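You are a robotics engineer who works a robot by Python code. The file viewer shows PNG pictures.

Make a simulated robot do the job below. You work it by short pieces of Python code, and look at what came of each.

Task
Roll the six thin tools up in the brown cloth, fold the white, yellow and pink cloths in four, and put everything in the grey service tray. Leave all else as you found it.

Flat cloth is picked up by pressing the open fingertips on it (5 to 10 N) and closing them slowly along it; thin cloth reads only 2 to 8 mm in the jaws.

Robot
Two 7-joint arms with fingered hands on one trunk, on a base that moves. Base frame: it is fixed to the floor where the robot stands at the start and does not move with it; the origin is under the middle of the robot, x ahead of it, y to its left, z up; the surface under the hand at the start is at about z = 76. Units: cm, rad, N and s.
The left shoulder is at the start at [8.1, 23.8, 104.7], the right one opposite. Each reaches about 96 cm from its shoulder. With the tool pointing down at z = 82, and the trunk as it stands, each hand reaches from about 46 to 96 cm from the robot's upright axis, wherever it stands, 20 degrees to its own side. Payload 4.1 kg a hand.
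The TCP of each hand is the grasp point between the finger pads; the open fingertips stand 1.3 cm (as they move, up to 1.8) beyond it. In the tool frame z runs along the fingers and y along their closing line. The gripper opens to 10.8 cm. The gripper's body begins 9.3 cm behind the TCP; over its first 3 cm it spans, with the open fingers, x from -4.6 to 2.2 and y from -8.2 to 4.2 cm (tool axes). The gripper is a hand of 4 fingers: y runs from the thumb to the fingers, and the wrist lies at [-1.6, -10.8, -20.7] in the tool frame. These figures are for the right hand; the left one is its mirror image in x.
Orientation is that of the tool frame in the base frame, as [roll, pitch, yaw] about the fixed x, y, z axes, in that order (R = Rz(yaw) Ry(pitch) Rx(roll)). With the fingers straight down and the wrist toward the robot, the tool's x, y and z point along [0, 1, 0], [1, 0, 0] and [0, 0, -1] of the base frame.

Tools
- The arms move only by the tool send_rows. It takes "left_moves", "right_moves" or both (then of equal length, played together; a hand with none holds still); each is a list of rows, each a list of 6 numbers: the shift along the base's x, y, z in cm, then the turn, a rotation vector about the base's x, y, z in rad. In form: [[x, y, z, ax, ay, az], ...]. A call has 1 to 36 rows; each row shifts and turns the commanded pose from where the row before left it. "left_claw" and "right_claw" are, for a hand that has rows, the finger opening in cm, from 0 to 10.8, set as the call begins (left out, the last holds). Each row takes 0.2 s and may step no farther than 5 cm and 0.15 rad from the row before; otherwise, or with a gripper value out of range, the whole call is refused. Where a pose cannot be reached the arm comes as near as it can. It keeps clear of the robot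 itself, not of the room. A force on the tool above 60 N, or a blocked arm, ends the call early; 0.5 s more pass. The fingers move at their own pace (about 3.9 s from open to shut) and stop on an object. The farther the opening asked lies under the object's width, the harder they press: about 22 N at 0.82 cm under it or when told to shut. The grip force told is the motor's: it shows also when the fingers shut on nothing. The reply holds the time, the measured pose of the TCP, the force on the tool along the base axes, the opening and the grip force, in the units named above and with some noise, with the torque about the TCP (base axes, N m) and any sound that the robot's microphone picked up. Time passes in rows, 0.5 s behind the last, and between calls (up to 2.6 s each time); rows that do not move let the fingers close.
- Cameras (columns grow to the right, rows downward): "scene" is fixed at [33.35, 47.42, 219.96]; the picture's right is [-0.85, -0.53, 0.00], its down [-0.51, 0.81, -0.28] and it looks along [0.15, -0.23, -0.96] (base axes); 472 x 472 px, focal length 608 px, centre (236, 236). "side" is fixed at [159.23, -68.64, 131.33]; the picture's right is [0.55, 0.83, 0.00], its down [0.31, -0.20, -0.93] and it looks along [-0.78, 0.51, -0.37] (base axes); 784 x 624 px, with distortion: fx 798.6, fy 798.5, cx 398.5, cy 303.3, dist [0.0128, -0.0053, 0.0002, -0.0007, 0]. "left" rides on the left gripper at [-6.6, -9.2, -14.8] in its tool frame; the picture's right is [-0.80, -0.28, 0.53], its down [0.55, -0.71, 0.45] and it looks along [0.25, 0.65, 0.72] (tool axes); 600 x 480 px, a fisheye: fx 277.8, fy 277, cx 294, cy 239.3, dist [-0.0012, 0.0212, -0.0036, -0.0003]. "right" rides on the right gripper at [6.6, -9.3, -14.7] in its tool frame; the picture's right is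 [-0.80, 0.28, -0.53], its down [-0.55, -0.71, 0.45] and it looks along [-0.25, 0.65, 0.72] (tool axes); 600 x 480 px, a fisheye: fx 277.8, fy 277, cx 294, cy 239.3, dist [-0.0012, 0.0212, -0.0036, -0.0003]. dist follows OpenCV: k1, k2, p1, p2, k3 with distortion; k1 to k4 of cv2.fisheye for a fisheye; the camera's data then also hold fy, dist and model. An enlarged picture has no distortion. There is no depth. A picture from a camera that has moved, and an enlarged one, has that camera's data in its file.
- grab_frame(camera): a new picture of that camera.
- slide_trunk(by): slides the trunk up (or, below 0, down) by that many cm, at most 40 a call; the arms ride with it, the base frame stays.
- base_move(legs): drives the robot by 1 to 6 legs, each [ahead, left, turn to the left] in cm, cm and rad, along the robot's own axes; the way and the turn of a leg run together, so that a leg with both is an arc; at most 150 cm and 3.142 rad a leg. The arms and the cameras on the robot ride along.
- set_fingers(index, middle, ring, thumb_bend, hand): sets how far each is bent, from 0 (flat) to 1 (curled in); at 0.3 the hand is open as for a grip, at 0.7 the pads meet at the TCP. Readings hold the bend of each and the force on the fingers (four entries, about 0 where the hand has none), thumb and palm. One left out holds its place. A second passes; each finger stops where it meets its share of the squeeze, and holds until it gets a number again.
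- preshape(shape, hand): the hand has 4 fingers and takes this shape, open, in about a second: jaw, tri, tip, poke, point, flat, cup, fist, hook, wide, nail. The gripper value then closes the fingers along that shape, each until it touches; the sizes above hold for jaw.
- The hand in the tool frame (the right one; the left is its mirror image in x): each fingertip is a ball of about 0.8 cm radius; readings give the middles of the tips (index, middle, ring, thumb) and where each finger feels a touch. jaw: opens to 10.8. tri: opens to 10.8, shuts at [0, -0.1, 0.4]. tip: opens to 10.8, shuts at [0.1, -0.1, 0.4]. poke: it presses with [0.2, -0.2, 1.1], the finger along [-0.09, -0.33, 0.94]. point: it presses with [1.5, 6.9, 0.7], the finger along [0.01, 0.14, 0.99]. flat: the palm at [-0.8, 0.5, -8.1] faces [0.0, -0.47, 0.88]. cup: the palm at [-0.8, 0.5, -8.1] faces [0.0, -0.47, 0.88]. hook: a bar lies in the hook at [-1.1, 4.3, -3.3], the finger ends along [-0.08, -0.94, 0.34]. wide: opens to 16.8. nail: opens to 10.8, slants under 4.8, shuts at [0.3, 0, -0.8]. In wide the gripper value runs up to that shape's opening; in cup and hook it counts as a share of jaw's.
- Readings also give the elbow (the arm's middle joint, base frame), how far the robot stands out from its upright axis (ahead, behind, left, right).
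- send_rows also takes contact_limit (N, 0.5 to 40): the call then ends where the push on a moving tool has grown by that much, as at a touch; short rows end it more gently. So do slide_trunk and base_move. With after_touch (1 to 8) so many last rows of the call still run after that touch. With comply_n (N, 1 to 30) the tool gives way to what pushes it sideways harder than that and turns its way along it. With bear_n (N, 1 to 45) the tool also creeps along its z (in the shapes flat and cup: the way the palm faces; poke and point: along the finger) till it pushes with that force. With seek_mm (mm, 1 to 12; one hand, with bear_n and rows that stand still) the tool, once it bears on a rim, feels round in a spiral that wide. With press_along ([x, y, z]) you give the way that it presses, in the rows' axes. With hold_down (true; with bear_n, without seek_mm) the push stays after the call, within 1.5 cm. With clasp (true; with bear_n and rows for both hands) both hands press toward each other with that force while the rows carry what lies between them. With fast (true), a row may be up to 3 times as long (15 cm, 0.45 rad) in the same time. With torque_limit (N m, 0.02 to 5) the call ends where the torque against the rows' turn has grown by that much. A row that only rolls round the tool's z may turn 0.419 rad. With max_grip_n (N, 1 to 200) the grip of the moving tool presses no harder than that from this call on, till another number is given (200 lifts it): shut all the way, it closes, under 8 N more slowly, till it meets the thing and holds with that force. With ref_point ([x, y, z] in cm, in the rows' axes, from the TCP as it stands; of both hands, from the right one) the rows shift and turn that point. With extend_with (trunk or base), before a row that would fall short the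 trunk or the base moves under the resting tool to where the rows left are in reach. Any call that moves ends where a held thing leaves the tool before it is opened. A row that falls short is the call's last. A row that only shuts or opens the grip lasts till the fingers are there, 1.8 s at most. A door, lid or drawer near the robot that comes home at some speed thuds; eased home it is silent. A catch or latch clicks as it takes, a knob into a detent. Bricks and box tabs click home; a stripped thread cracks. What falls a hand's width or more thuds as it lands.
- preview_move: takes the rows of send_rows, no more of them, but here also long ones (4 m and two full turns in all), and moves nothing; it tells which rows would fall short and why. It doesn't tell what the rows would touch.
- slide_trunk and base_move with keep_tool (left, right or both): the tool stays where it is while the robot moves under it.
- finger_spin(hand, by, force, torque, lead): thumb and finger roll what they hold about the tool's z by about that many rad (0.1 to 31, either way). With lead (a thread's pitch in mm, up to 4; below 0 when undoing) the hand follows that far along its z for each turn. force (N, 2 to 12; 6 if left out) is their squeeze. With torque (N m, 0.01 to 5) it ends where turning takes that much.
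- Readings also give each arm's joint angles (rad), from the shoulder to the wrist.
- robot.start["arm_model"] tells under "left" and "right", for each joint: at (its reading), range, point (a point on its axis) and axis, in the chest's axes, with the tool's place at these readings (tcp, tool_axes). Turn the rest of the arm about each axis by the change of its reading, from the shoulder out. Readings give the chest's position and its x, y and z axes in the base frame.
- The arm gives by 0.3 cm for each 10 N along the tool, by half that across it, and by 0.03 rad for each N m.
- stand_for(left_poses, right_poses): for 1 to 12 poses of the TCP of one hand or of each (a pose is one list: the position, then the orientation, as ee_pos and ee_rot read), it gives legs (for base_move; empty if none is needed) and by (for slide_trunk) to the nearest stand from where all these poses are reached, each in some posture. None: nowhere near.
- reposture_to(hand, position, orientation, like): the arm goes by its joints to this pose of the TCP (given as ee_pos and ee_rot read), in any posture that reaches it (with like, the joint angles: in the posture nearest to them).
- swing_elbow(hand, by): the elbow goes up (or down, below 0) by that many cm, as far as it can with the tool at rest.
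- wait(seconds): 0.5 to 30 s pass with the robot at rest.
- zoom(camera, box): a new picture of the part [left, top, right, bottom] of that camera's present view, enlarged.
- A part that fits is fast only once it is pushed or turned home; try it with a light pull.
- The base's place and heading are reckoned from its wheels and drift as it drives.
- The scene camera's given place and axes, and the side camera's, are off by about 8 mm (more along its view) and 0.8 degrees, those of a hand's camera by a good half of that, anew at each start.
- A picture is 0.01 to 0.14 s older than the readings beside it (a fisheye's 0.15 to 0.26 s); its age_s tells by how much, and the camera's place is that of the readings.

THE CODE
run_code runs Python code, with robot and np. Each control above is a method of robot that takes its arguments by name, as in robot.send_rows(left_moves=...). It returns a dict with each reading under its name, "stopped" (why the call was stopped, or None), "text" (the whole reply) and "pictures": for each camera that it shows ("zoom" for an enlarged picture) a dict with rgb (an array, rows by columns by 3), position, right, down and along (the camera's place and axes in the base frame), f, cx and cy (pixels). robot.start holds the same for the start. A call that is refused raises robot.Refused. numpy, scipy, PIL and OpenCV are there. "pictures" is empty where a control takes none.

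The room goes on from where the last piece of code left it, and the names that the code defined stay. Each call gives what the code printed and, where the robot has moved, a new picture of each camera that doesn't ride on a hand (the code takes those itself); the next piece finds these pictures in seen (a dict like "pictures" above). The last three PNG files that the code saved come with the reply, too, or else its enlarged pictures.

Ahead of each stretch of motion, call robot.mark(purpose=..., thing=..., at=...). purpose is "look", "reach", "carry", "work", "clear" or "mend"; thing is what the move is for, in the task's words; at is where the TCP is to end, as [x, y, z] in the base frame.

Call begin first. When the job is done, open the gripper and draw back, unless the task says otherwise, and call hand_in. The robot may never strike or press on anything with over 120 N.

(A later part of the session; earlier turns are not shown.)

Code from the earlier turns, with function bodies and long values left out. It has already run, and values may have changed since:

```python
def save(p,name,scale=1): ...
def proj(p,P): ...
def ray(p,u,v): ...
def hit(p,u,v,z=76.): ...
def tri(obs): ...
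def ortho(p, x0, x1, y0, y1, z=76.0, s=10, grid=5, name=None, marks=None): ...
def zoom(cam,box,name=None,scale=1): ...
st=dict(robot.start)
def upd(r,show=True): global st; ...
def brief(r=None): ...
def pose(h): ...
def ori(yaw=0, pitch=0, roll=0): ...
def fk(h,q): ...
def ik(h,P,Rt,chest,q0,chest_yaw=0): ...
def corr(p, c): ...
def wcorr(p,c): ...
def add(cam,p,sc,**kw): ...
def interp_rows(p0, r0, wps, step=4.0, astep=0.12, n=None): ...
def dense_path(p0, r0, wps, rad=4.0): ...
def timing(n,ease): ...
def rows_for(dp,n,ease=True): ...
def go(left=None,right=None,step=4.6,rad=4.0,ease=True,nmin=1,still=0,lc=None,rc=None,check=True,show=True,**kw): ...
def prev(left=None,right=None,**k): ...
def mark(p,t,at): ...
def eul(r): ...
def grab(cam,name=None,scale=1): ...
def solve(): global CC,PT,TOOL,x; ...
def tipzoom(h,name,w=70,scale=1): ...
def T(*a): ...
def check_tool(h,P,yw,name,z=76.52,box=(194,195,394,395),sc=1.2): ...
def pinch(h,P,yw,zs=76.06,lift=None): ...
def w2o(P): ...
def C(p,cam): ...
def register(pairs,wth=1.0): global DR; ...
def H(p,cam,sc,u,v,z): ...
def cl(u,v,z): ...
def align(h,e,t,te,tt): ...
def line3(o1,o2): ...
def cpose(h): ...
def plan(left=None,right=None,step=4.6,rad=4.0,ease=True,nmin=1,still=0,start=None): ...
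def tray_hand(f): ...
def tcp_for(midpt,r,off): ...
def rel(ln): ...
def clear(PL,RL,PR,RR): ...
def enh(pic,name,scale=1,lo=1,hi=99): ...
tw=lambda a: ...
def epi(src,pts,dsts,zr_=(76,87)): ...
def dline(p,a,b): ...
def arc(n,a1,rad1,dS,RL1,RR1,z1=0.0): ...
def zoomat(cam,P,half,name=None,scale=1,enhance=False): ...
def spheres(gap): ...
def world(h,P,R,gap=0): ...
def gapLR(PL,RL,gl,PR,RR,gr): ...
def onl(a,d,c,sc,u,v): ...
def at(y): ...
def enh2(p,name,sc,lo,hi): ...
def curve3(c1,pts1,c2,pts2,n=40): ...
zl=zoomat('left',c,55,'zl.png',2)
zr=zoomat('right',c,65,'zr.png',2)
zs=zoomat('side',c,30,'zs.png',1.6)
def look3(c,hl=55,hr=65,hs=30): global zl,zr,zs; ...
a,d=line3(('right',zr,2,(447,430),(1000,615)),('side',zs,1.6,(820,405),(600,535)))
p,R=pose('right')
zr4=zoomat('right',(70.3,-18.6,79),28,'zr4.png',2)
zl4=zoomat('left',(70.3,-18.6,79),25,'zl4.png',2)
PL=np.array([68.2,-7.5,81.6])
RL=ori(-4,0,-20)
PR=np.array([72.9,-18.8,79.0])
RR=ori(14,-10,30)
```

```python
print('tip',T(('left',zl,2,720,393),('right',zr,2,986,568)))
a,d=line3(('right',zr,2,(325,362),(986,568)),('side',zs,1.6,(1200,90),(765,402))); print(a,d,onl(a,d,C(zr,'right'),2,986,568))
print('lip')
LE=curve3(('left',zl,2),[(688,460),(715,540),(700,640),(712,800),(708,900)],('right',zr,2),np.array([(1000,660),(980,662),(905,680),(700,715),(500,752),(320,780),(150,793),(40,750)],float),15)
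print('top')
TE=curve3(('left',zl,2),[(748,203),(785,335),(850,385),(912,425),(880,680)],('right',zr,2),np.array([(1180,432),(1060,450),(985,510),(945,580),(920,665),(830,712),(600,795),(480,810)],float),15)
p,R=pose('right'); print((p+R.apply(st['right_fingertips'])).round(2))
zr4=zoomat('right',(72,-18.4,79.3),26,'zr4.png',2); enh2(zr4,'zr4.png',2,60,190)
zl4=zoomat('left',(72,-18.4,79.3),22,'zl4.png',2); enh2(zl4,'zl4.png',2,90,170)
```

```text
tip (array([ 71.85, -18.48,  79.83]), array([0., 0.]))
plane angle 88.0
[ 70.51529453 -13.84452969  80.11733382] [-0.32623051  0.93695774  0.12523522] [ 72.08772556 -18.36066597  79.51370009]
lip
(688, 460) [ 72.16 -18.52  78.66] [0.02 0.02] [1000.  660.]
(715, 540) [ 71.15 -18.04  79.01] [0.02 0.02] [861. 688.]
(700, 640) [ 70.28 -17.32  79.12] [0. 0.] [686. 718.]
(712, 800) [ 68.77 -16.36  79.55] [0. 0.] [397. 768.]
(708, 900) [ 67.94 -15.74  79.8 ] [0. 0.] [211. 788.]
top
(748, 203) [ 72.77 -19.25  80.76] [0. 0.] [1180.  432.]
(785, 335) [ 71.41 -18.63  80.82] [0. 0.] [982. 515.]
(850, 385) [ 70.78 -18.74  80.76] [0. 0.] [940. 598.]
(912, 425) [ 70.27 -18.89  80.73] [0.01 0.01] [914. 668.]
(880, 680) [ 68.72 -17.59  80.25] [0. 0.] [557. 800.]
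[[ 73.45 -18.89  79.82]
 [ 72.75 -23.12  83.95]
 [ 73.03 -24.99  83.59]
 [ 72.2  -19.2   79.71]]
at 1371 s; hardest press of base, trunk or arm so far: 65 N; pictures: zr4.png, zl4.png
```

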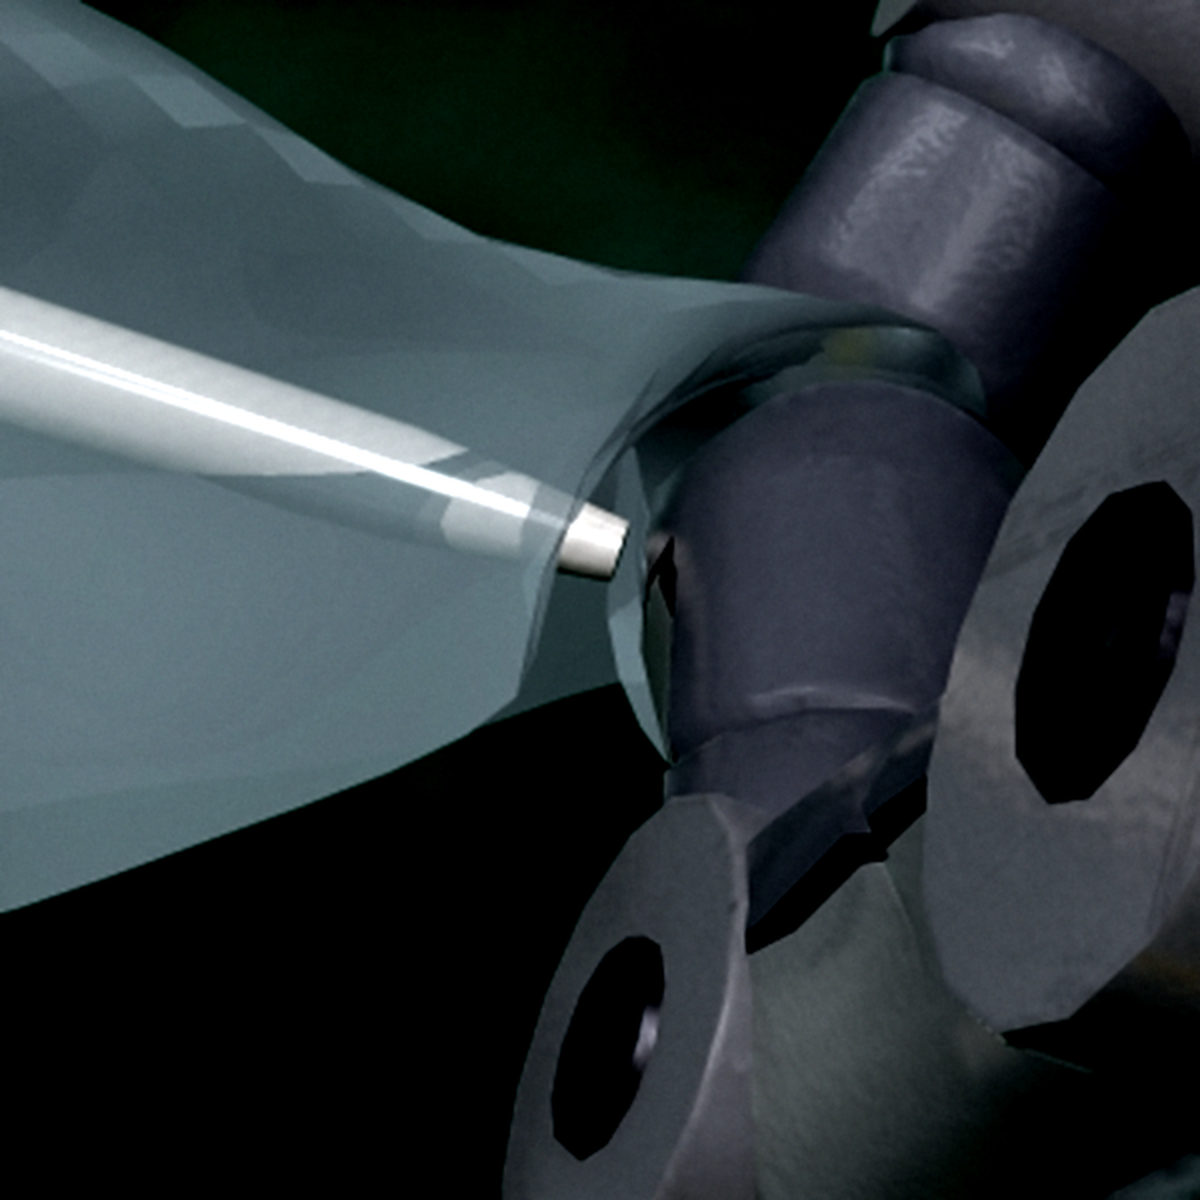

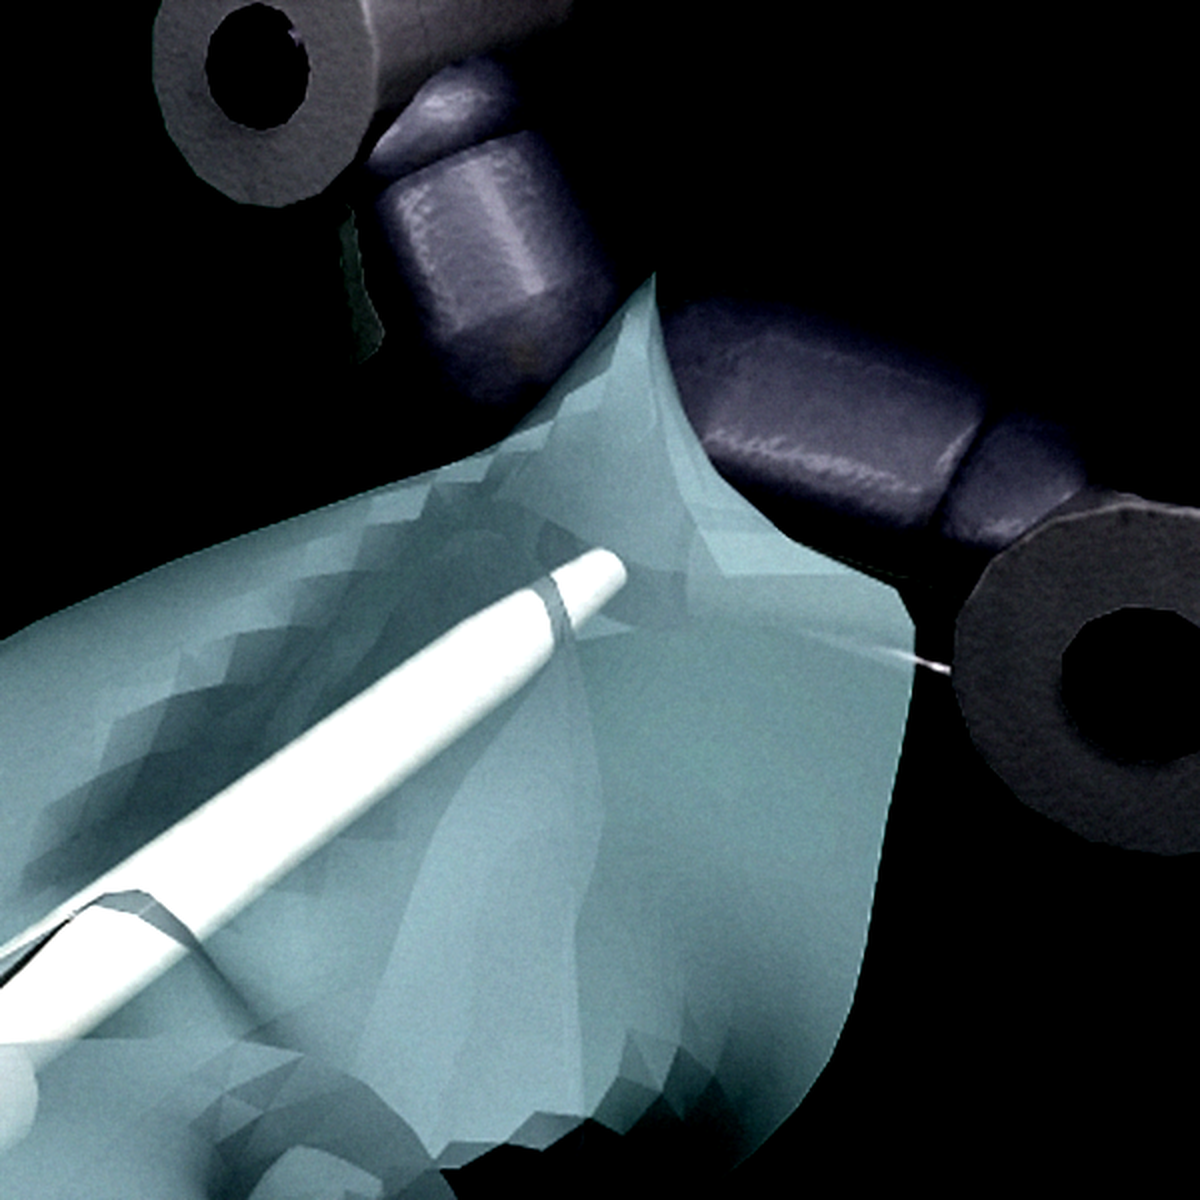

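```python
PL=np.array([68.0,-7.5,81.6]); RL=ori(-10,0,-20); PR=np.array([75.3,-17.2,79.1]); RR=ori(42,-8,28)
print(gapLR(PL,RL,0,PR,RR,0))
mark('work','grey sleeve (free the silver tool)',list(PR))
r=go(left=[(PL,RL)],right=[(PR,RR)],lc=0,rc=0,step=0.4,still=1)
r=upd(robot.wait(seconds=0.5),False)
look3(np.array([72.5,-16,79.6]),50,60,32)
```

```text
(8.9, 2, 2)
t=1373.4 stopped=None
 L p=[68.02, -7.41, 81.67] r=[3.14, 0.351, 1.394] F=[4.1, -1.4, -1.0] gap=0.0 g=22.0 elb=[39.1, 30.3, 93.8]
 R p=[75.3, -17.21, 79.15] r=[2.976, -0.486, 2.377] F=[-1.3, -1.8, -0.5] gap=0.0 g=22.1 elb=[44.6, -43.1, 112.6]
at 1377 s; hardest press of base, trunk or arm so far: 65 N; pictures: scene, side, zl.png, zr.png, zs.png
```

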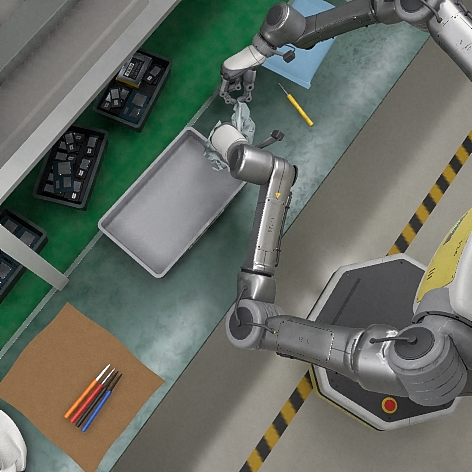

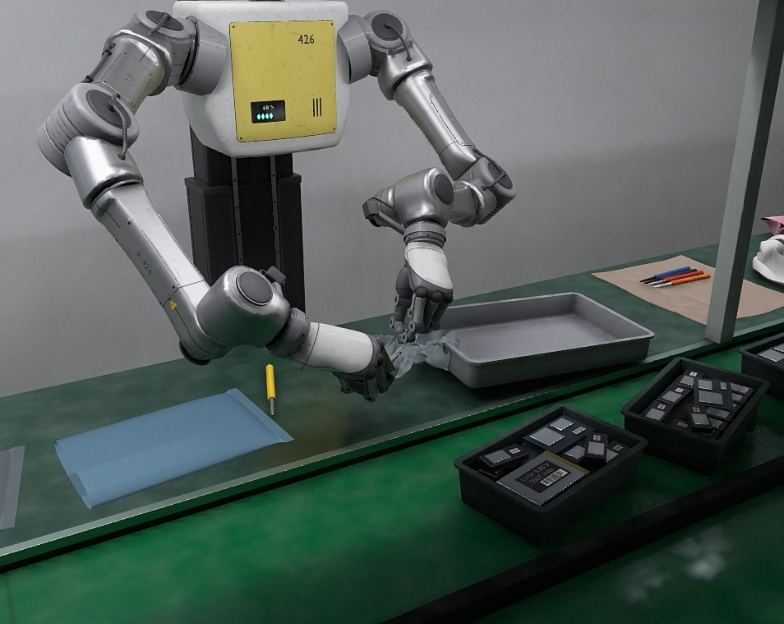

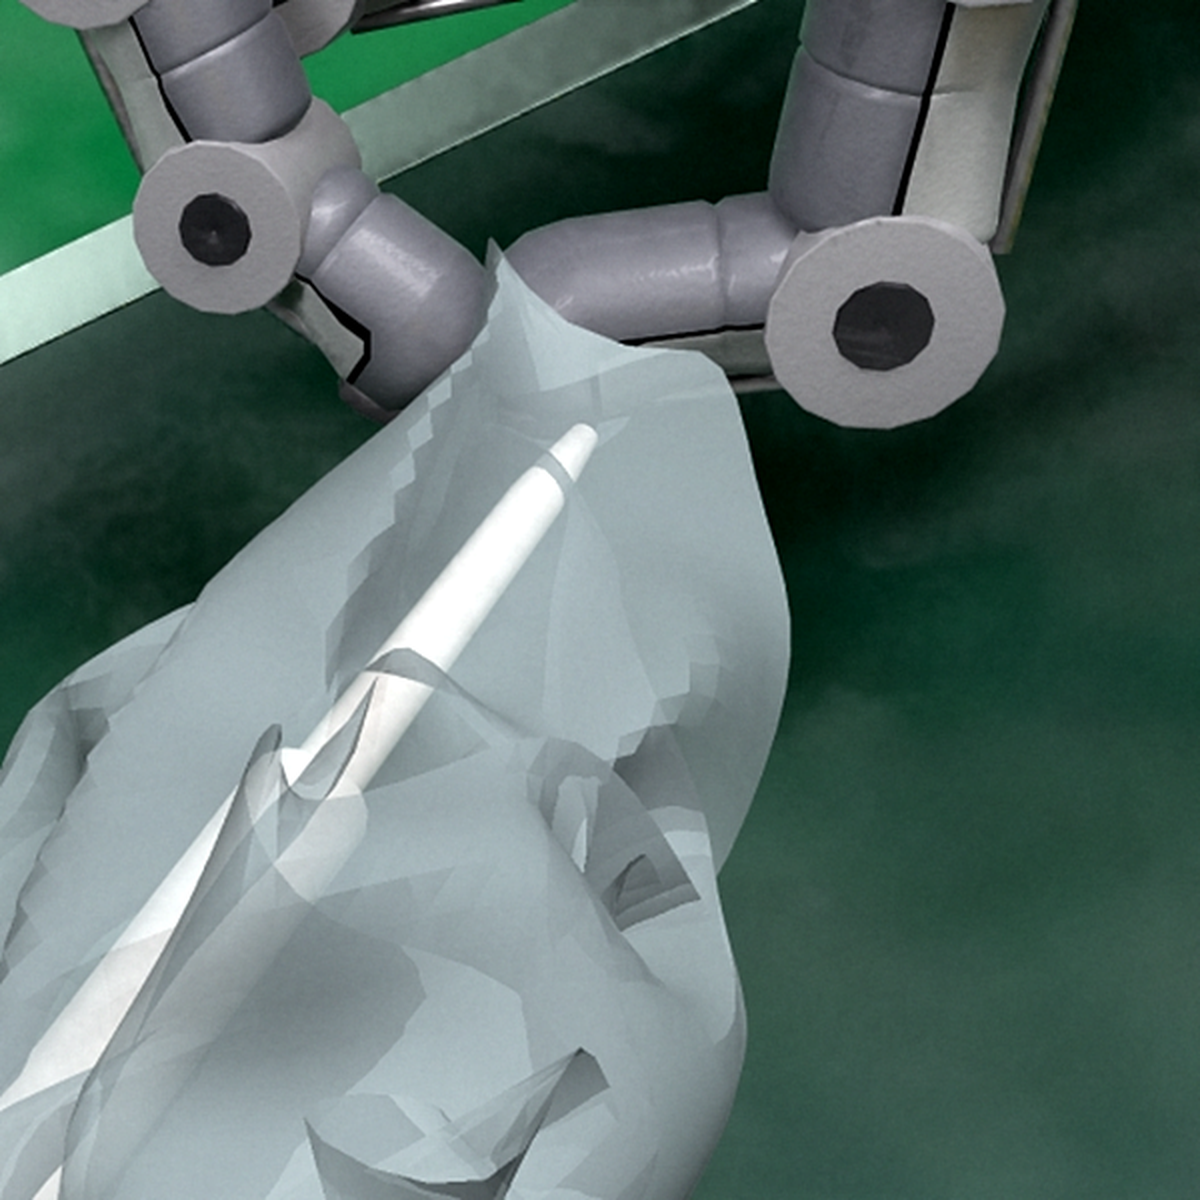

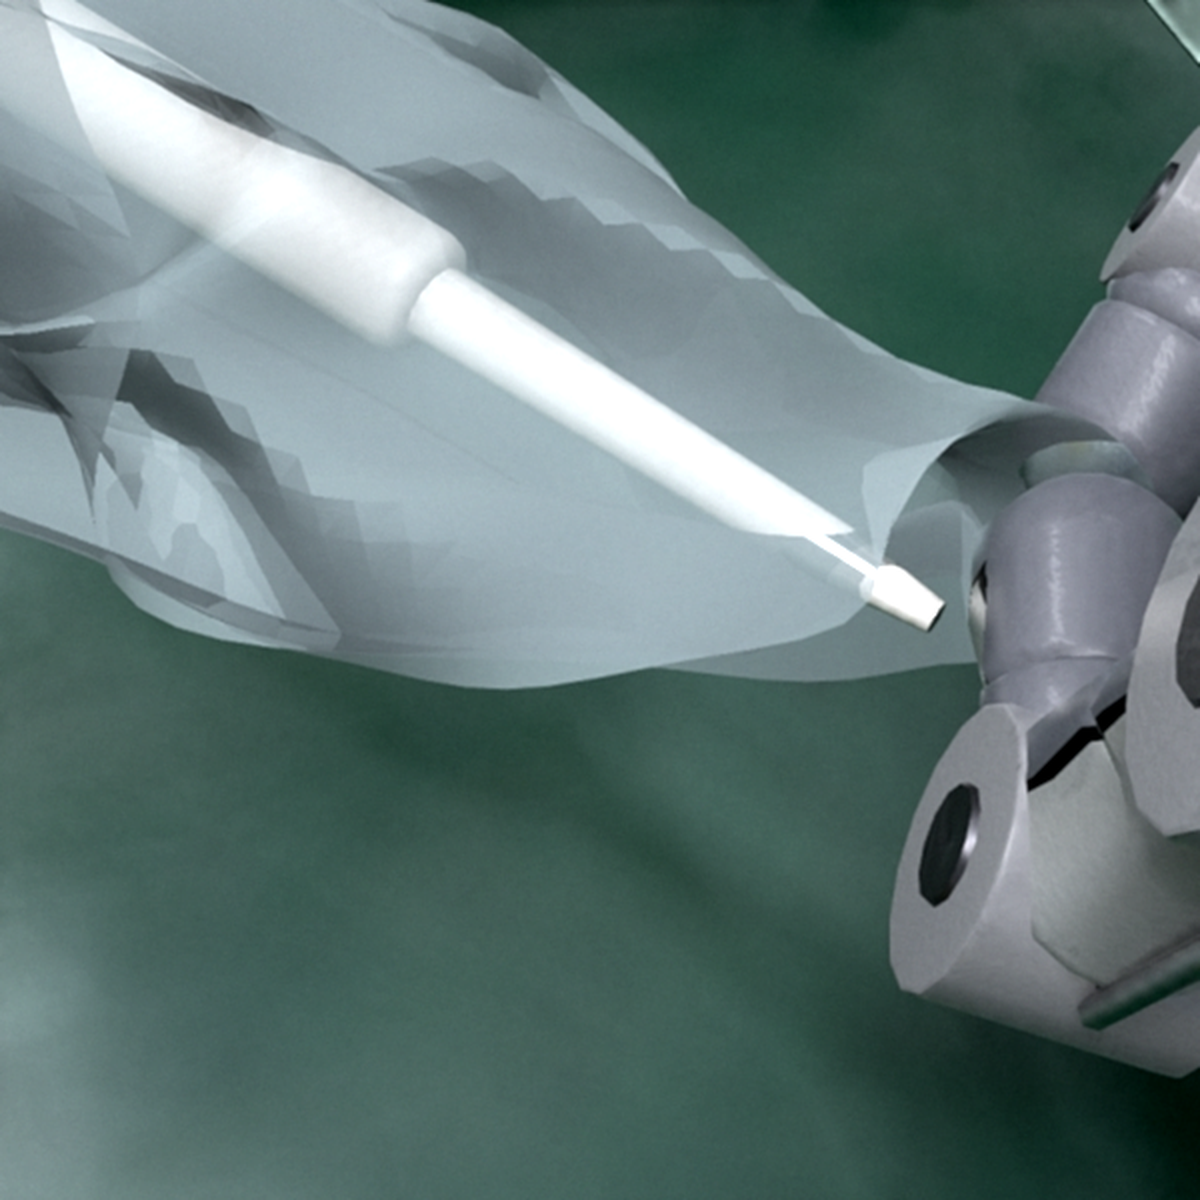

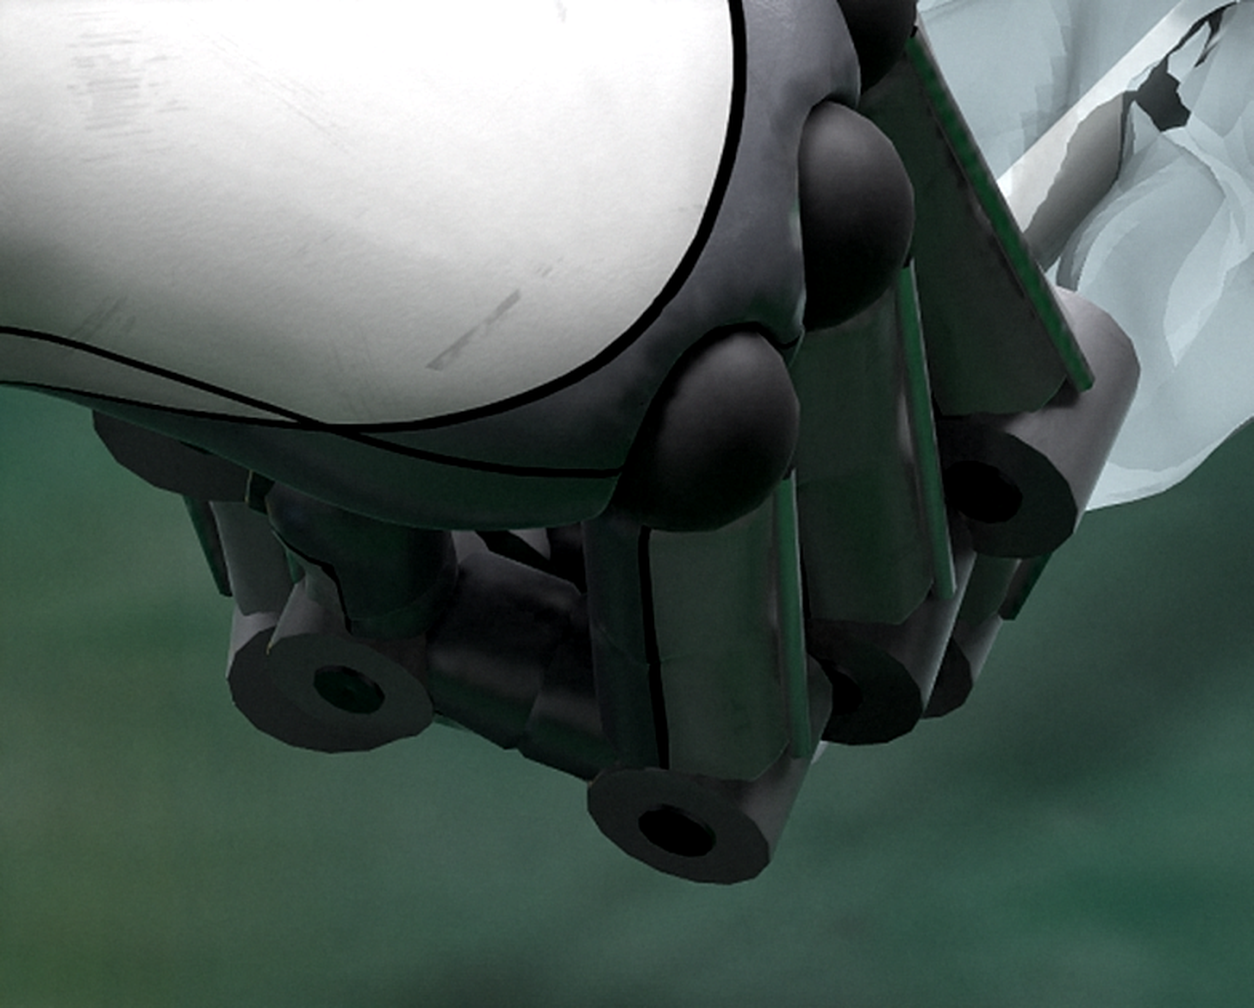

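```python
tip,e=T(('left',zl,2,586,430),('right',zr,2,936,617)); print('tip',tip,e,'shoulder',T(('left',zl,2,322,775),('right',zr,2,432,297)))
print('lip')
LE=curve3(('left',zl,2),[(570,490),(612,570),(640,660),(680,770),(710,860)],('right',zr,2),np.array([(1000,663),(975,663),(800,682),(650,667),(500,655),(330,655),(200,635),(110,565)],float),15)
print('top')
TE=curve3(('left',zl,2),[(492,240),(560,320),(640,347),(720,370),(790,620)],('right',zr,2),np.array([(1130,445),(1020,420),(940,450),(890,530),(865,605),(810,640),(650,668),(500,688)],float),15)
p,R=pose('right'); print((p+R.apply(st['right_fingertips'])).round(2))
zr4=zoomat('right',tip,26,'zr4.png',2); enh2(zr4,'zr4.png',2,60,200)
zl4=zoomat('left',tip,22,'zl4.png',2); enh2(zl4,'zl4.png',2,90,170)
```

```text
tip [ 74.04 -17.38  79.66] [0.03 0.03] shoulder (array([ 71.9 , -13.46,  80.12]), array([0.03, 0.03]))
lip
(570, 490) [ 74.26 -17.33  78.84] [0.01 0.01] [950. 666.]
(612, 570) [ 73.2  -17.01  78.92] [0.01 0.01] [800. 682.]
(640, 660) [ 72.17 -16.5   79.1 ] [0.01 0.01] [639. 666.]
(680, 770) [ 70.93 -15.96  79.32] [0.01 0.01] [439. 655.]
(710, 860) [ 70.01 -15.54  79.46] [0.01 0.01] [284. 648.]
top
(492, 240) [ 75.37 -17.42  80.86] [0. 0.] [1122.  443.]
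(560, 320) [ 74.01 -17.13  81.1 ] [0. 0.] [936. 456.]
(640, 347) [ 73.46 -17.48  80.99] [0.01 0.01] [890. 530.]
(720, 370) [ 72.97 -17.87  80.85] [0. 0.] [849. 615.]
(790, 620) [ 71.02 -17.02  80.23] [0.01 0.01] [511. 687.]
[[ 75.77 -16.91  80.  ]
 [ 77.12 -20.79  84.31]
 [ 78.23 -22.33  84.01]
 [ 74.81 -17.76  79.92]]
at 1380 s; hardest press of base, trunk or arm so far: 65 N; pictures: zr4.png, zl4.png
```

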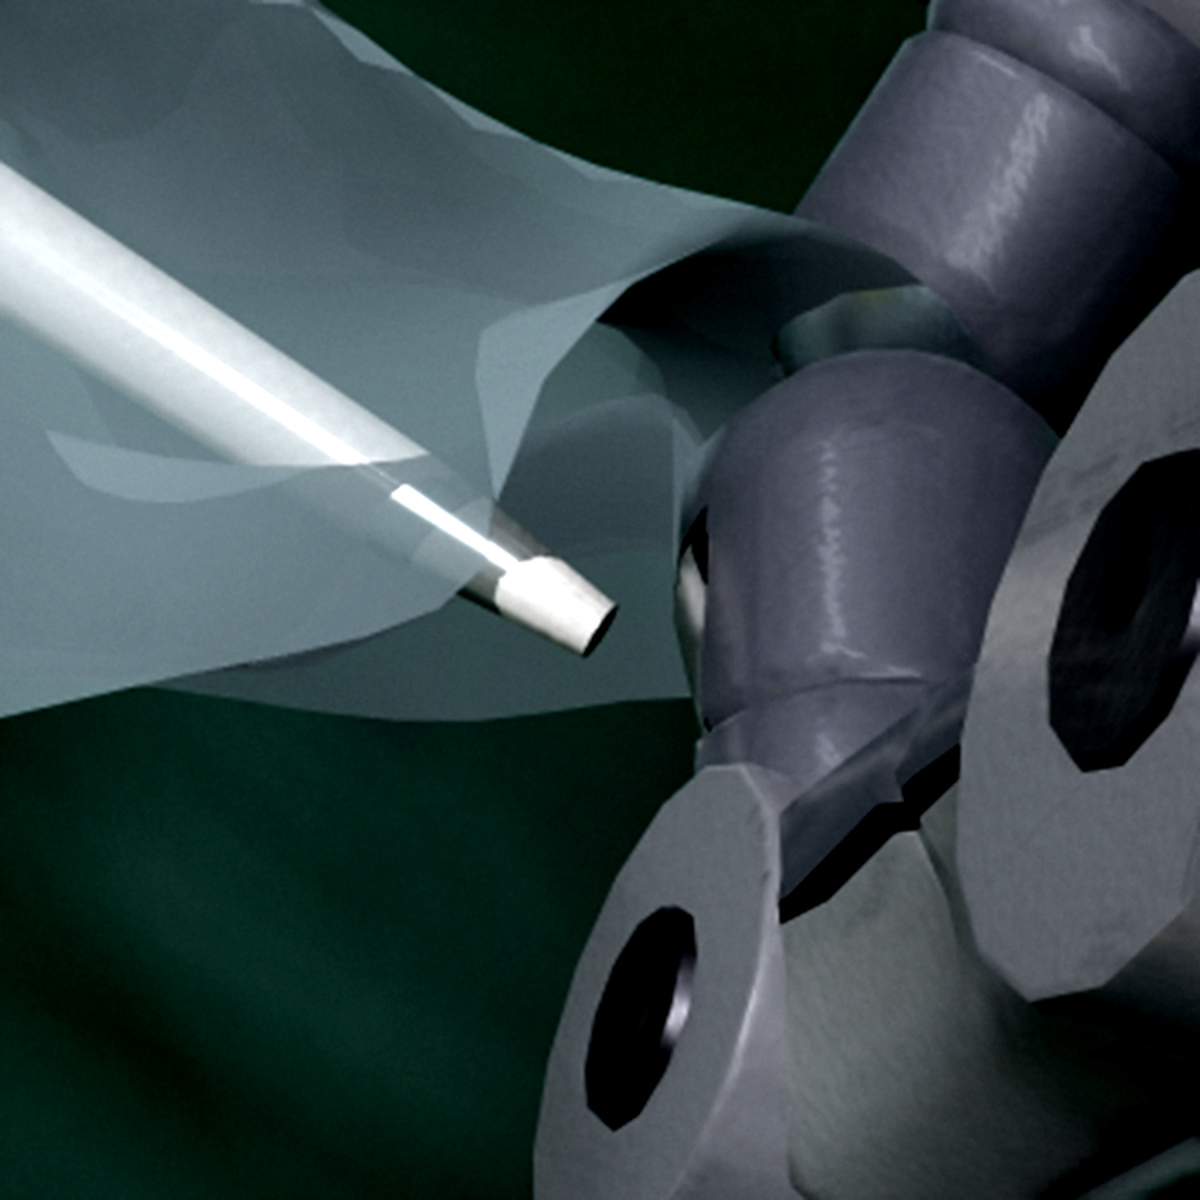

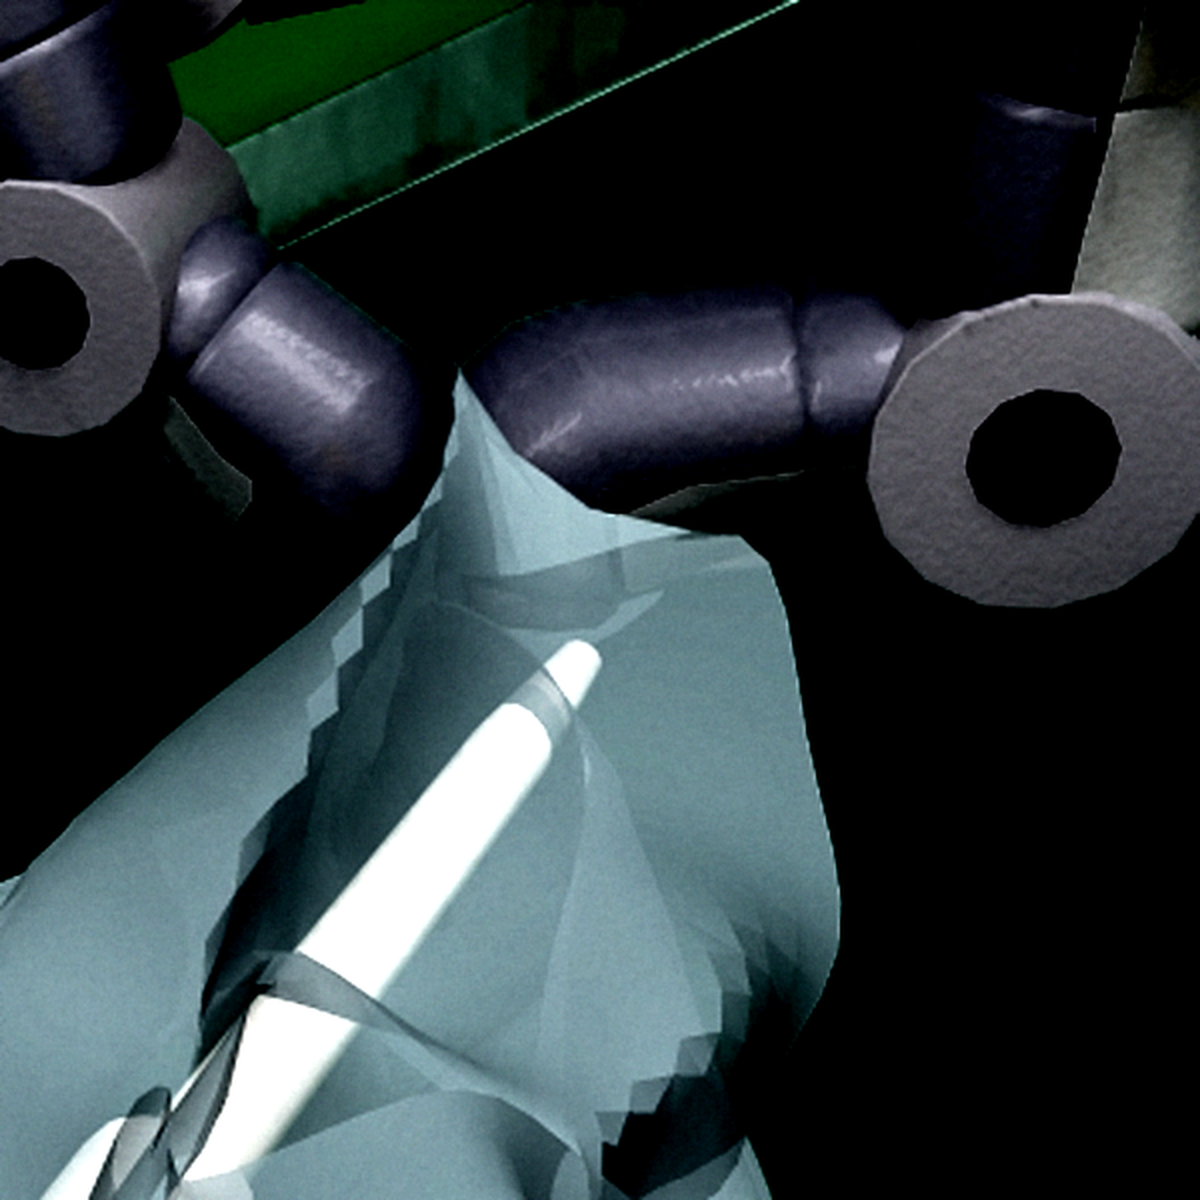

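```python
for yl in(-10,0,10):
  for (yw,pt,rl) in[(88,-5,10),(88,-10,20),(80,-10,20),(75,-12,25),(95,-15,15)]:
    print(yl,yw,pt,rl,gapLR(np.array([68,-7.5,81.6]),ori(yl,0,-22),0,np.array([75.5,-13.7,79.4]),ori(yw,pt,rl),0))
prev(right=[((76,-16.6,79.15),ori(84,-10,18)),((75.5,-13.7,79.4),ori(84,-10,18))])
print(st['right_joint angles'],st["right joints allow a turn about the tool's z of"])
```

```text
-10 88 -5 10 (3.1, 2, 2)
-10 88 -10 20 (3.8, 2, 2)
-10 80 -10 20 (4.2, 2, 2)
-10 75 -12 25 (4.8, 2, 2)
-10 95 -15 15 (3.5, 2, 2)
0 88 -5 10 (3.6, 2, 2)
0 88 -10 20 (4.3, 2, 2)
0 80 -10 20 (4.6, 2, 2)
0 75 -12 25 (5.2, 2, 2)
0 95 -15 15 (4.0, 2, 2)
10 88 -5 10 (4.1, 2, 2)
10 88 -10 20 (4.8, 2, 2)
10 80 -10 20 (5.2, 2, 2)
10 75 -12 25 (5.8, 2, 2)
10 95 -15 15 (4.6, 2, 2)
right hand would fall short: row 5, 6 (row 5: joint 3 at its end (1 is at the shoulder); short by 0.3 cm and 0.087 rad; the last pose is in reach with the trunk moved by -5.0 cm; with extend_with the robot looks for a place from which the rows are in reach)
right fingertips at the last pose, as now bent (base frame): [[75.6, -13.1, 80.3], [78.2, -15.3, 85.1], [80.1, -15.8, 85.2], [75.6, -14.5, 80.2]]
[1.197, 0.84, -1.913, 1.056, 0.176, 0.639, 1.759] [1.047, -0.524]
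at 1383 s; hardest press of base, trunk or arm so far: 65 N; pictures: scene, side
```

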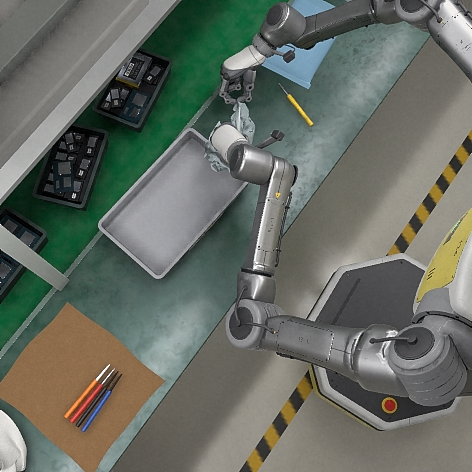

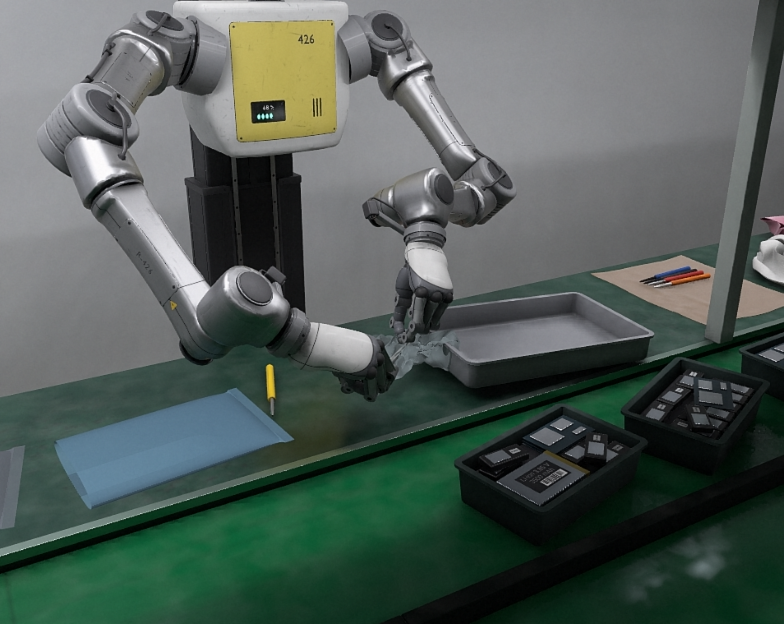

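```python
for (yw,pt,rl) in[(86,-10,3),(84,-5,5),(78,-8,10),(90,-10,0)]:
    print(yw,pt,rl,gapLR(np.array([68,-7.5,81.6]),ori(-6,0,-22),0,np.array([75.5,-13.7,79.4]),ori(yw,pt,rl),0))
    prev(right=[((76,-16.6,79.15),ori(yw,pt,rl)),((75.5,-13.7,79.4),ori(yw,pt,rl))])
```

```text
86 -10 3 (3.2, 2, 2)
every row is in reach
right fingertips at the last pose, as now bent (base frame): [[75.3, -13.1, 80.3], [76.6, -15.2, 85.6], [78.4, -15.7, 86.2], [75.3, -14.6, 80.2]]
84 -5 5 (3.2, 2, 3)
every row is in reach
right fingertips at the last pose, as now bent (base frame): [[75.4, -13.0, 80.2], [76.9, -14.7, 85.7], [78.7, -15.2, 86.2], [75.3, -14.5, 80.3]]
78 -8 10 (3.8, 2, 2)
every row is in reach
right fingertips at the last pose, as now bent (base frame): [[75.5, -13.1, 80.3], [77.3, -15.3, 85.5], [79.1, -15.9, 85.8], [75.4, -14.6, 80.2]]
90 -10 0 (3.0, 2, 2)
every row is in reach
right fingertips at the last pose, as now bent (base frame): [[75.2, -13.1, 80.3], [76.4, -15.1, 85.7], [78.2, -15.4, 86.4], [75.3, -14.6, 80.2]]
at 1386 s; hardest press of base, trunk or arm so far: 65 N; pictures: scene, side
```

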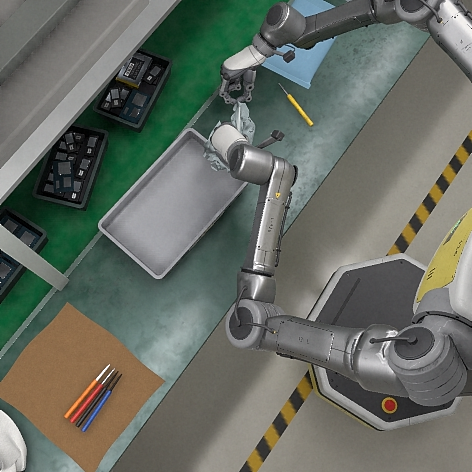

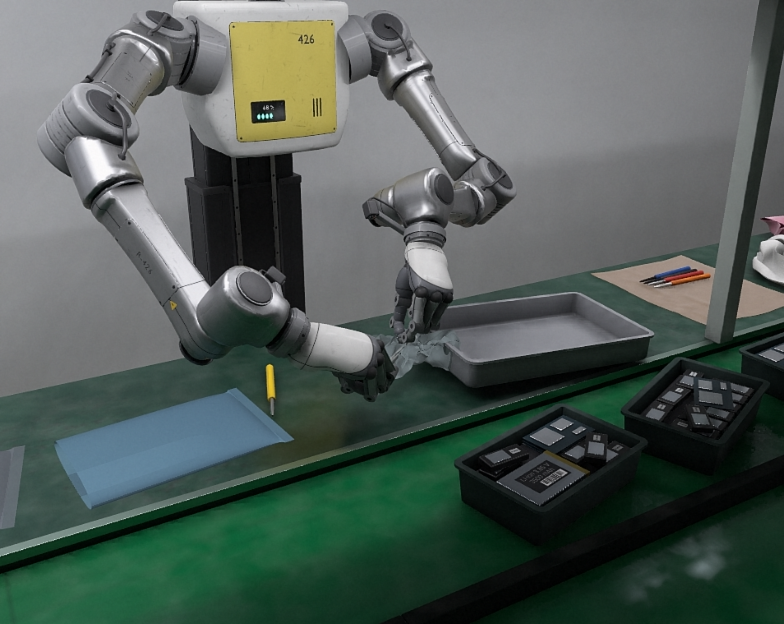

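```python
RR=ori(84,-6,5)
mark('work','grey sleeve (free the silver tool)',[75.9,-15.2,79.2])
r=go(right=[((76.2,-16.6,79.1),RR),((75.95,-15.2,79.2),RR)],left=[cpose('left'),cpose('left')],lc=0,rc=0,step=0.5,rad=3.0,still=1)
r=upd(robot.wait(seconds=0.5),False)
look3(np.array([73.5,-15.5,79.6]),50,60,32)
```

```text
t=1393.7 stopped=None
 L p=[68.0, -7.41, 81.67] r=[3.14, 0.351, 1.394] F=[4.4, -1.6, -2.3] gap=0.0 g=21.9 elb=[39.1, 30.3, 93.8]
 R p=[76.06, -16.9, 79.11] r=[3.006, -0.154, 2.918] F=[-2.2, 0.1, 0.1] gap=0.0 g=21.9 elb=[47.4, -37.8, 112.8]
t=1396.8 stopped=None
 L p=[67.92, -7.4, 81.67] r=[3.14, 0.353, 1.392] F=[1.9, 1.6, -1.1] gap=0.0 g=21.8 elb=[39.1, 30.4, 93.8]
 R p=[76.08, -15.39, 79.27] r=[3.04, -0.083, 3.051] F=[-0.3, -2.2, -0.9] gap=0.0 g=22.6 elb=[48.1, -36.3, 113.3]
at 1400 s; hardest press of base, trunk or arm so far: 65 N; pictures: scene, side, zl.png, zr.png, zs.png
```

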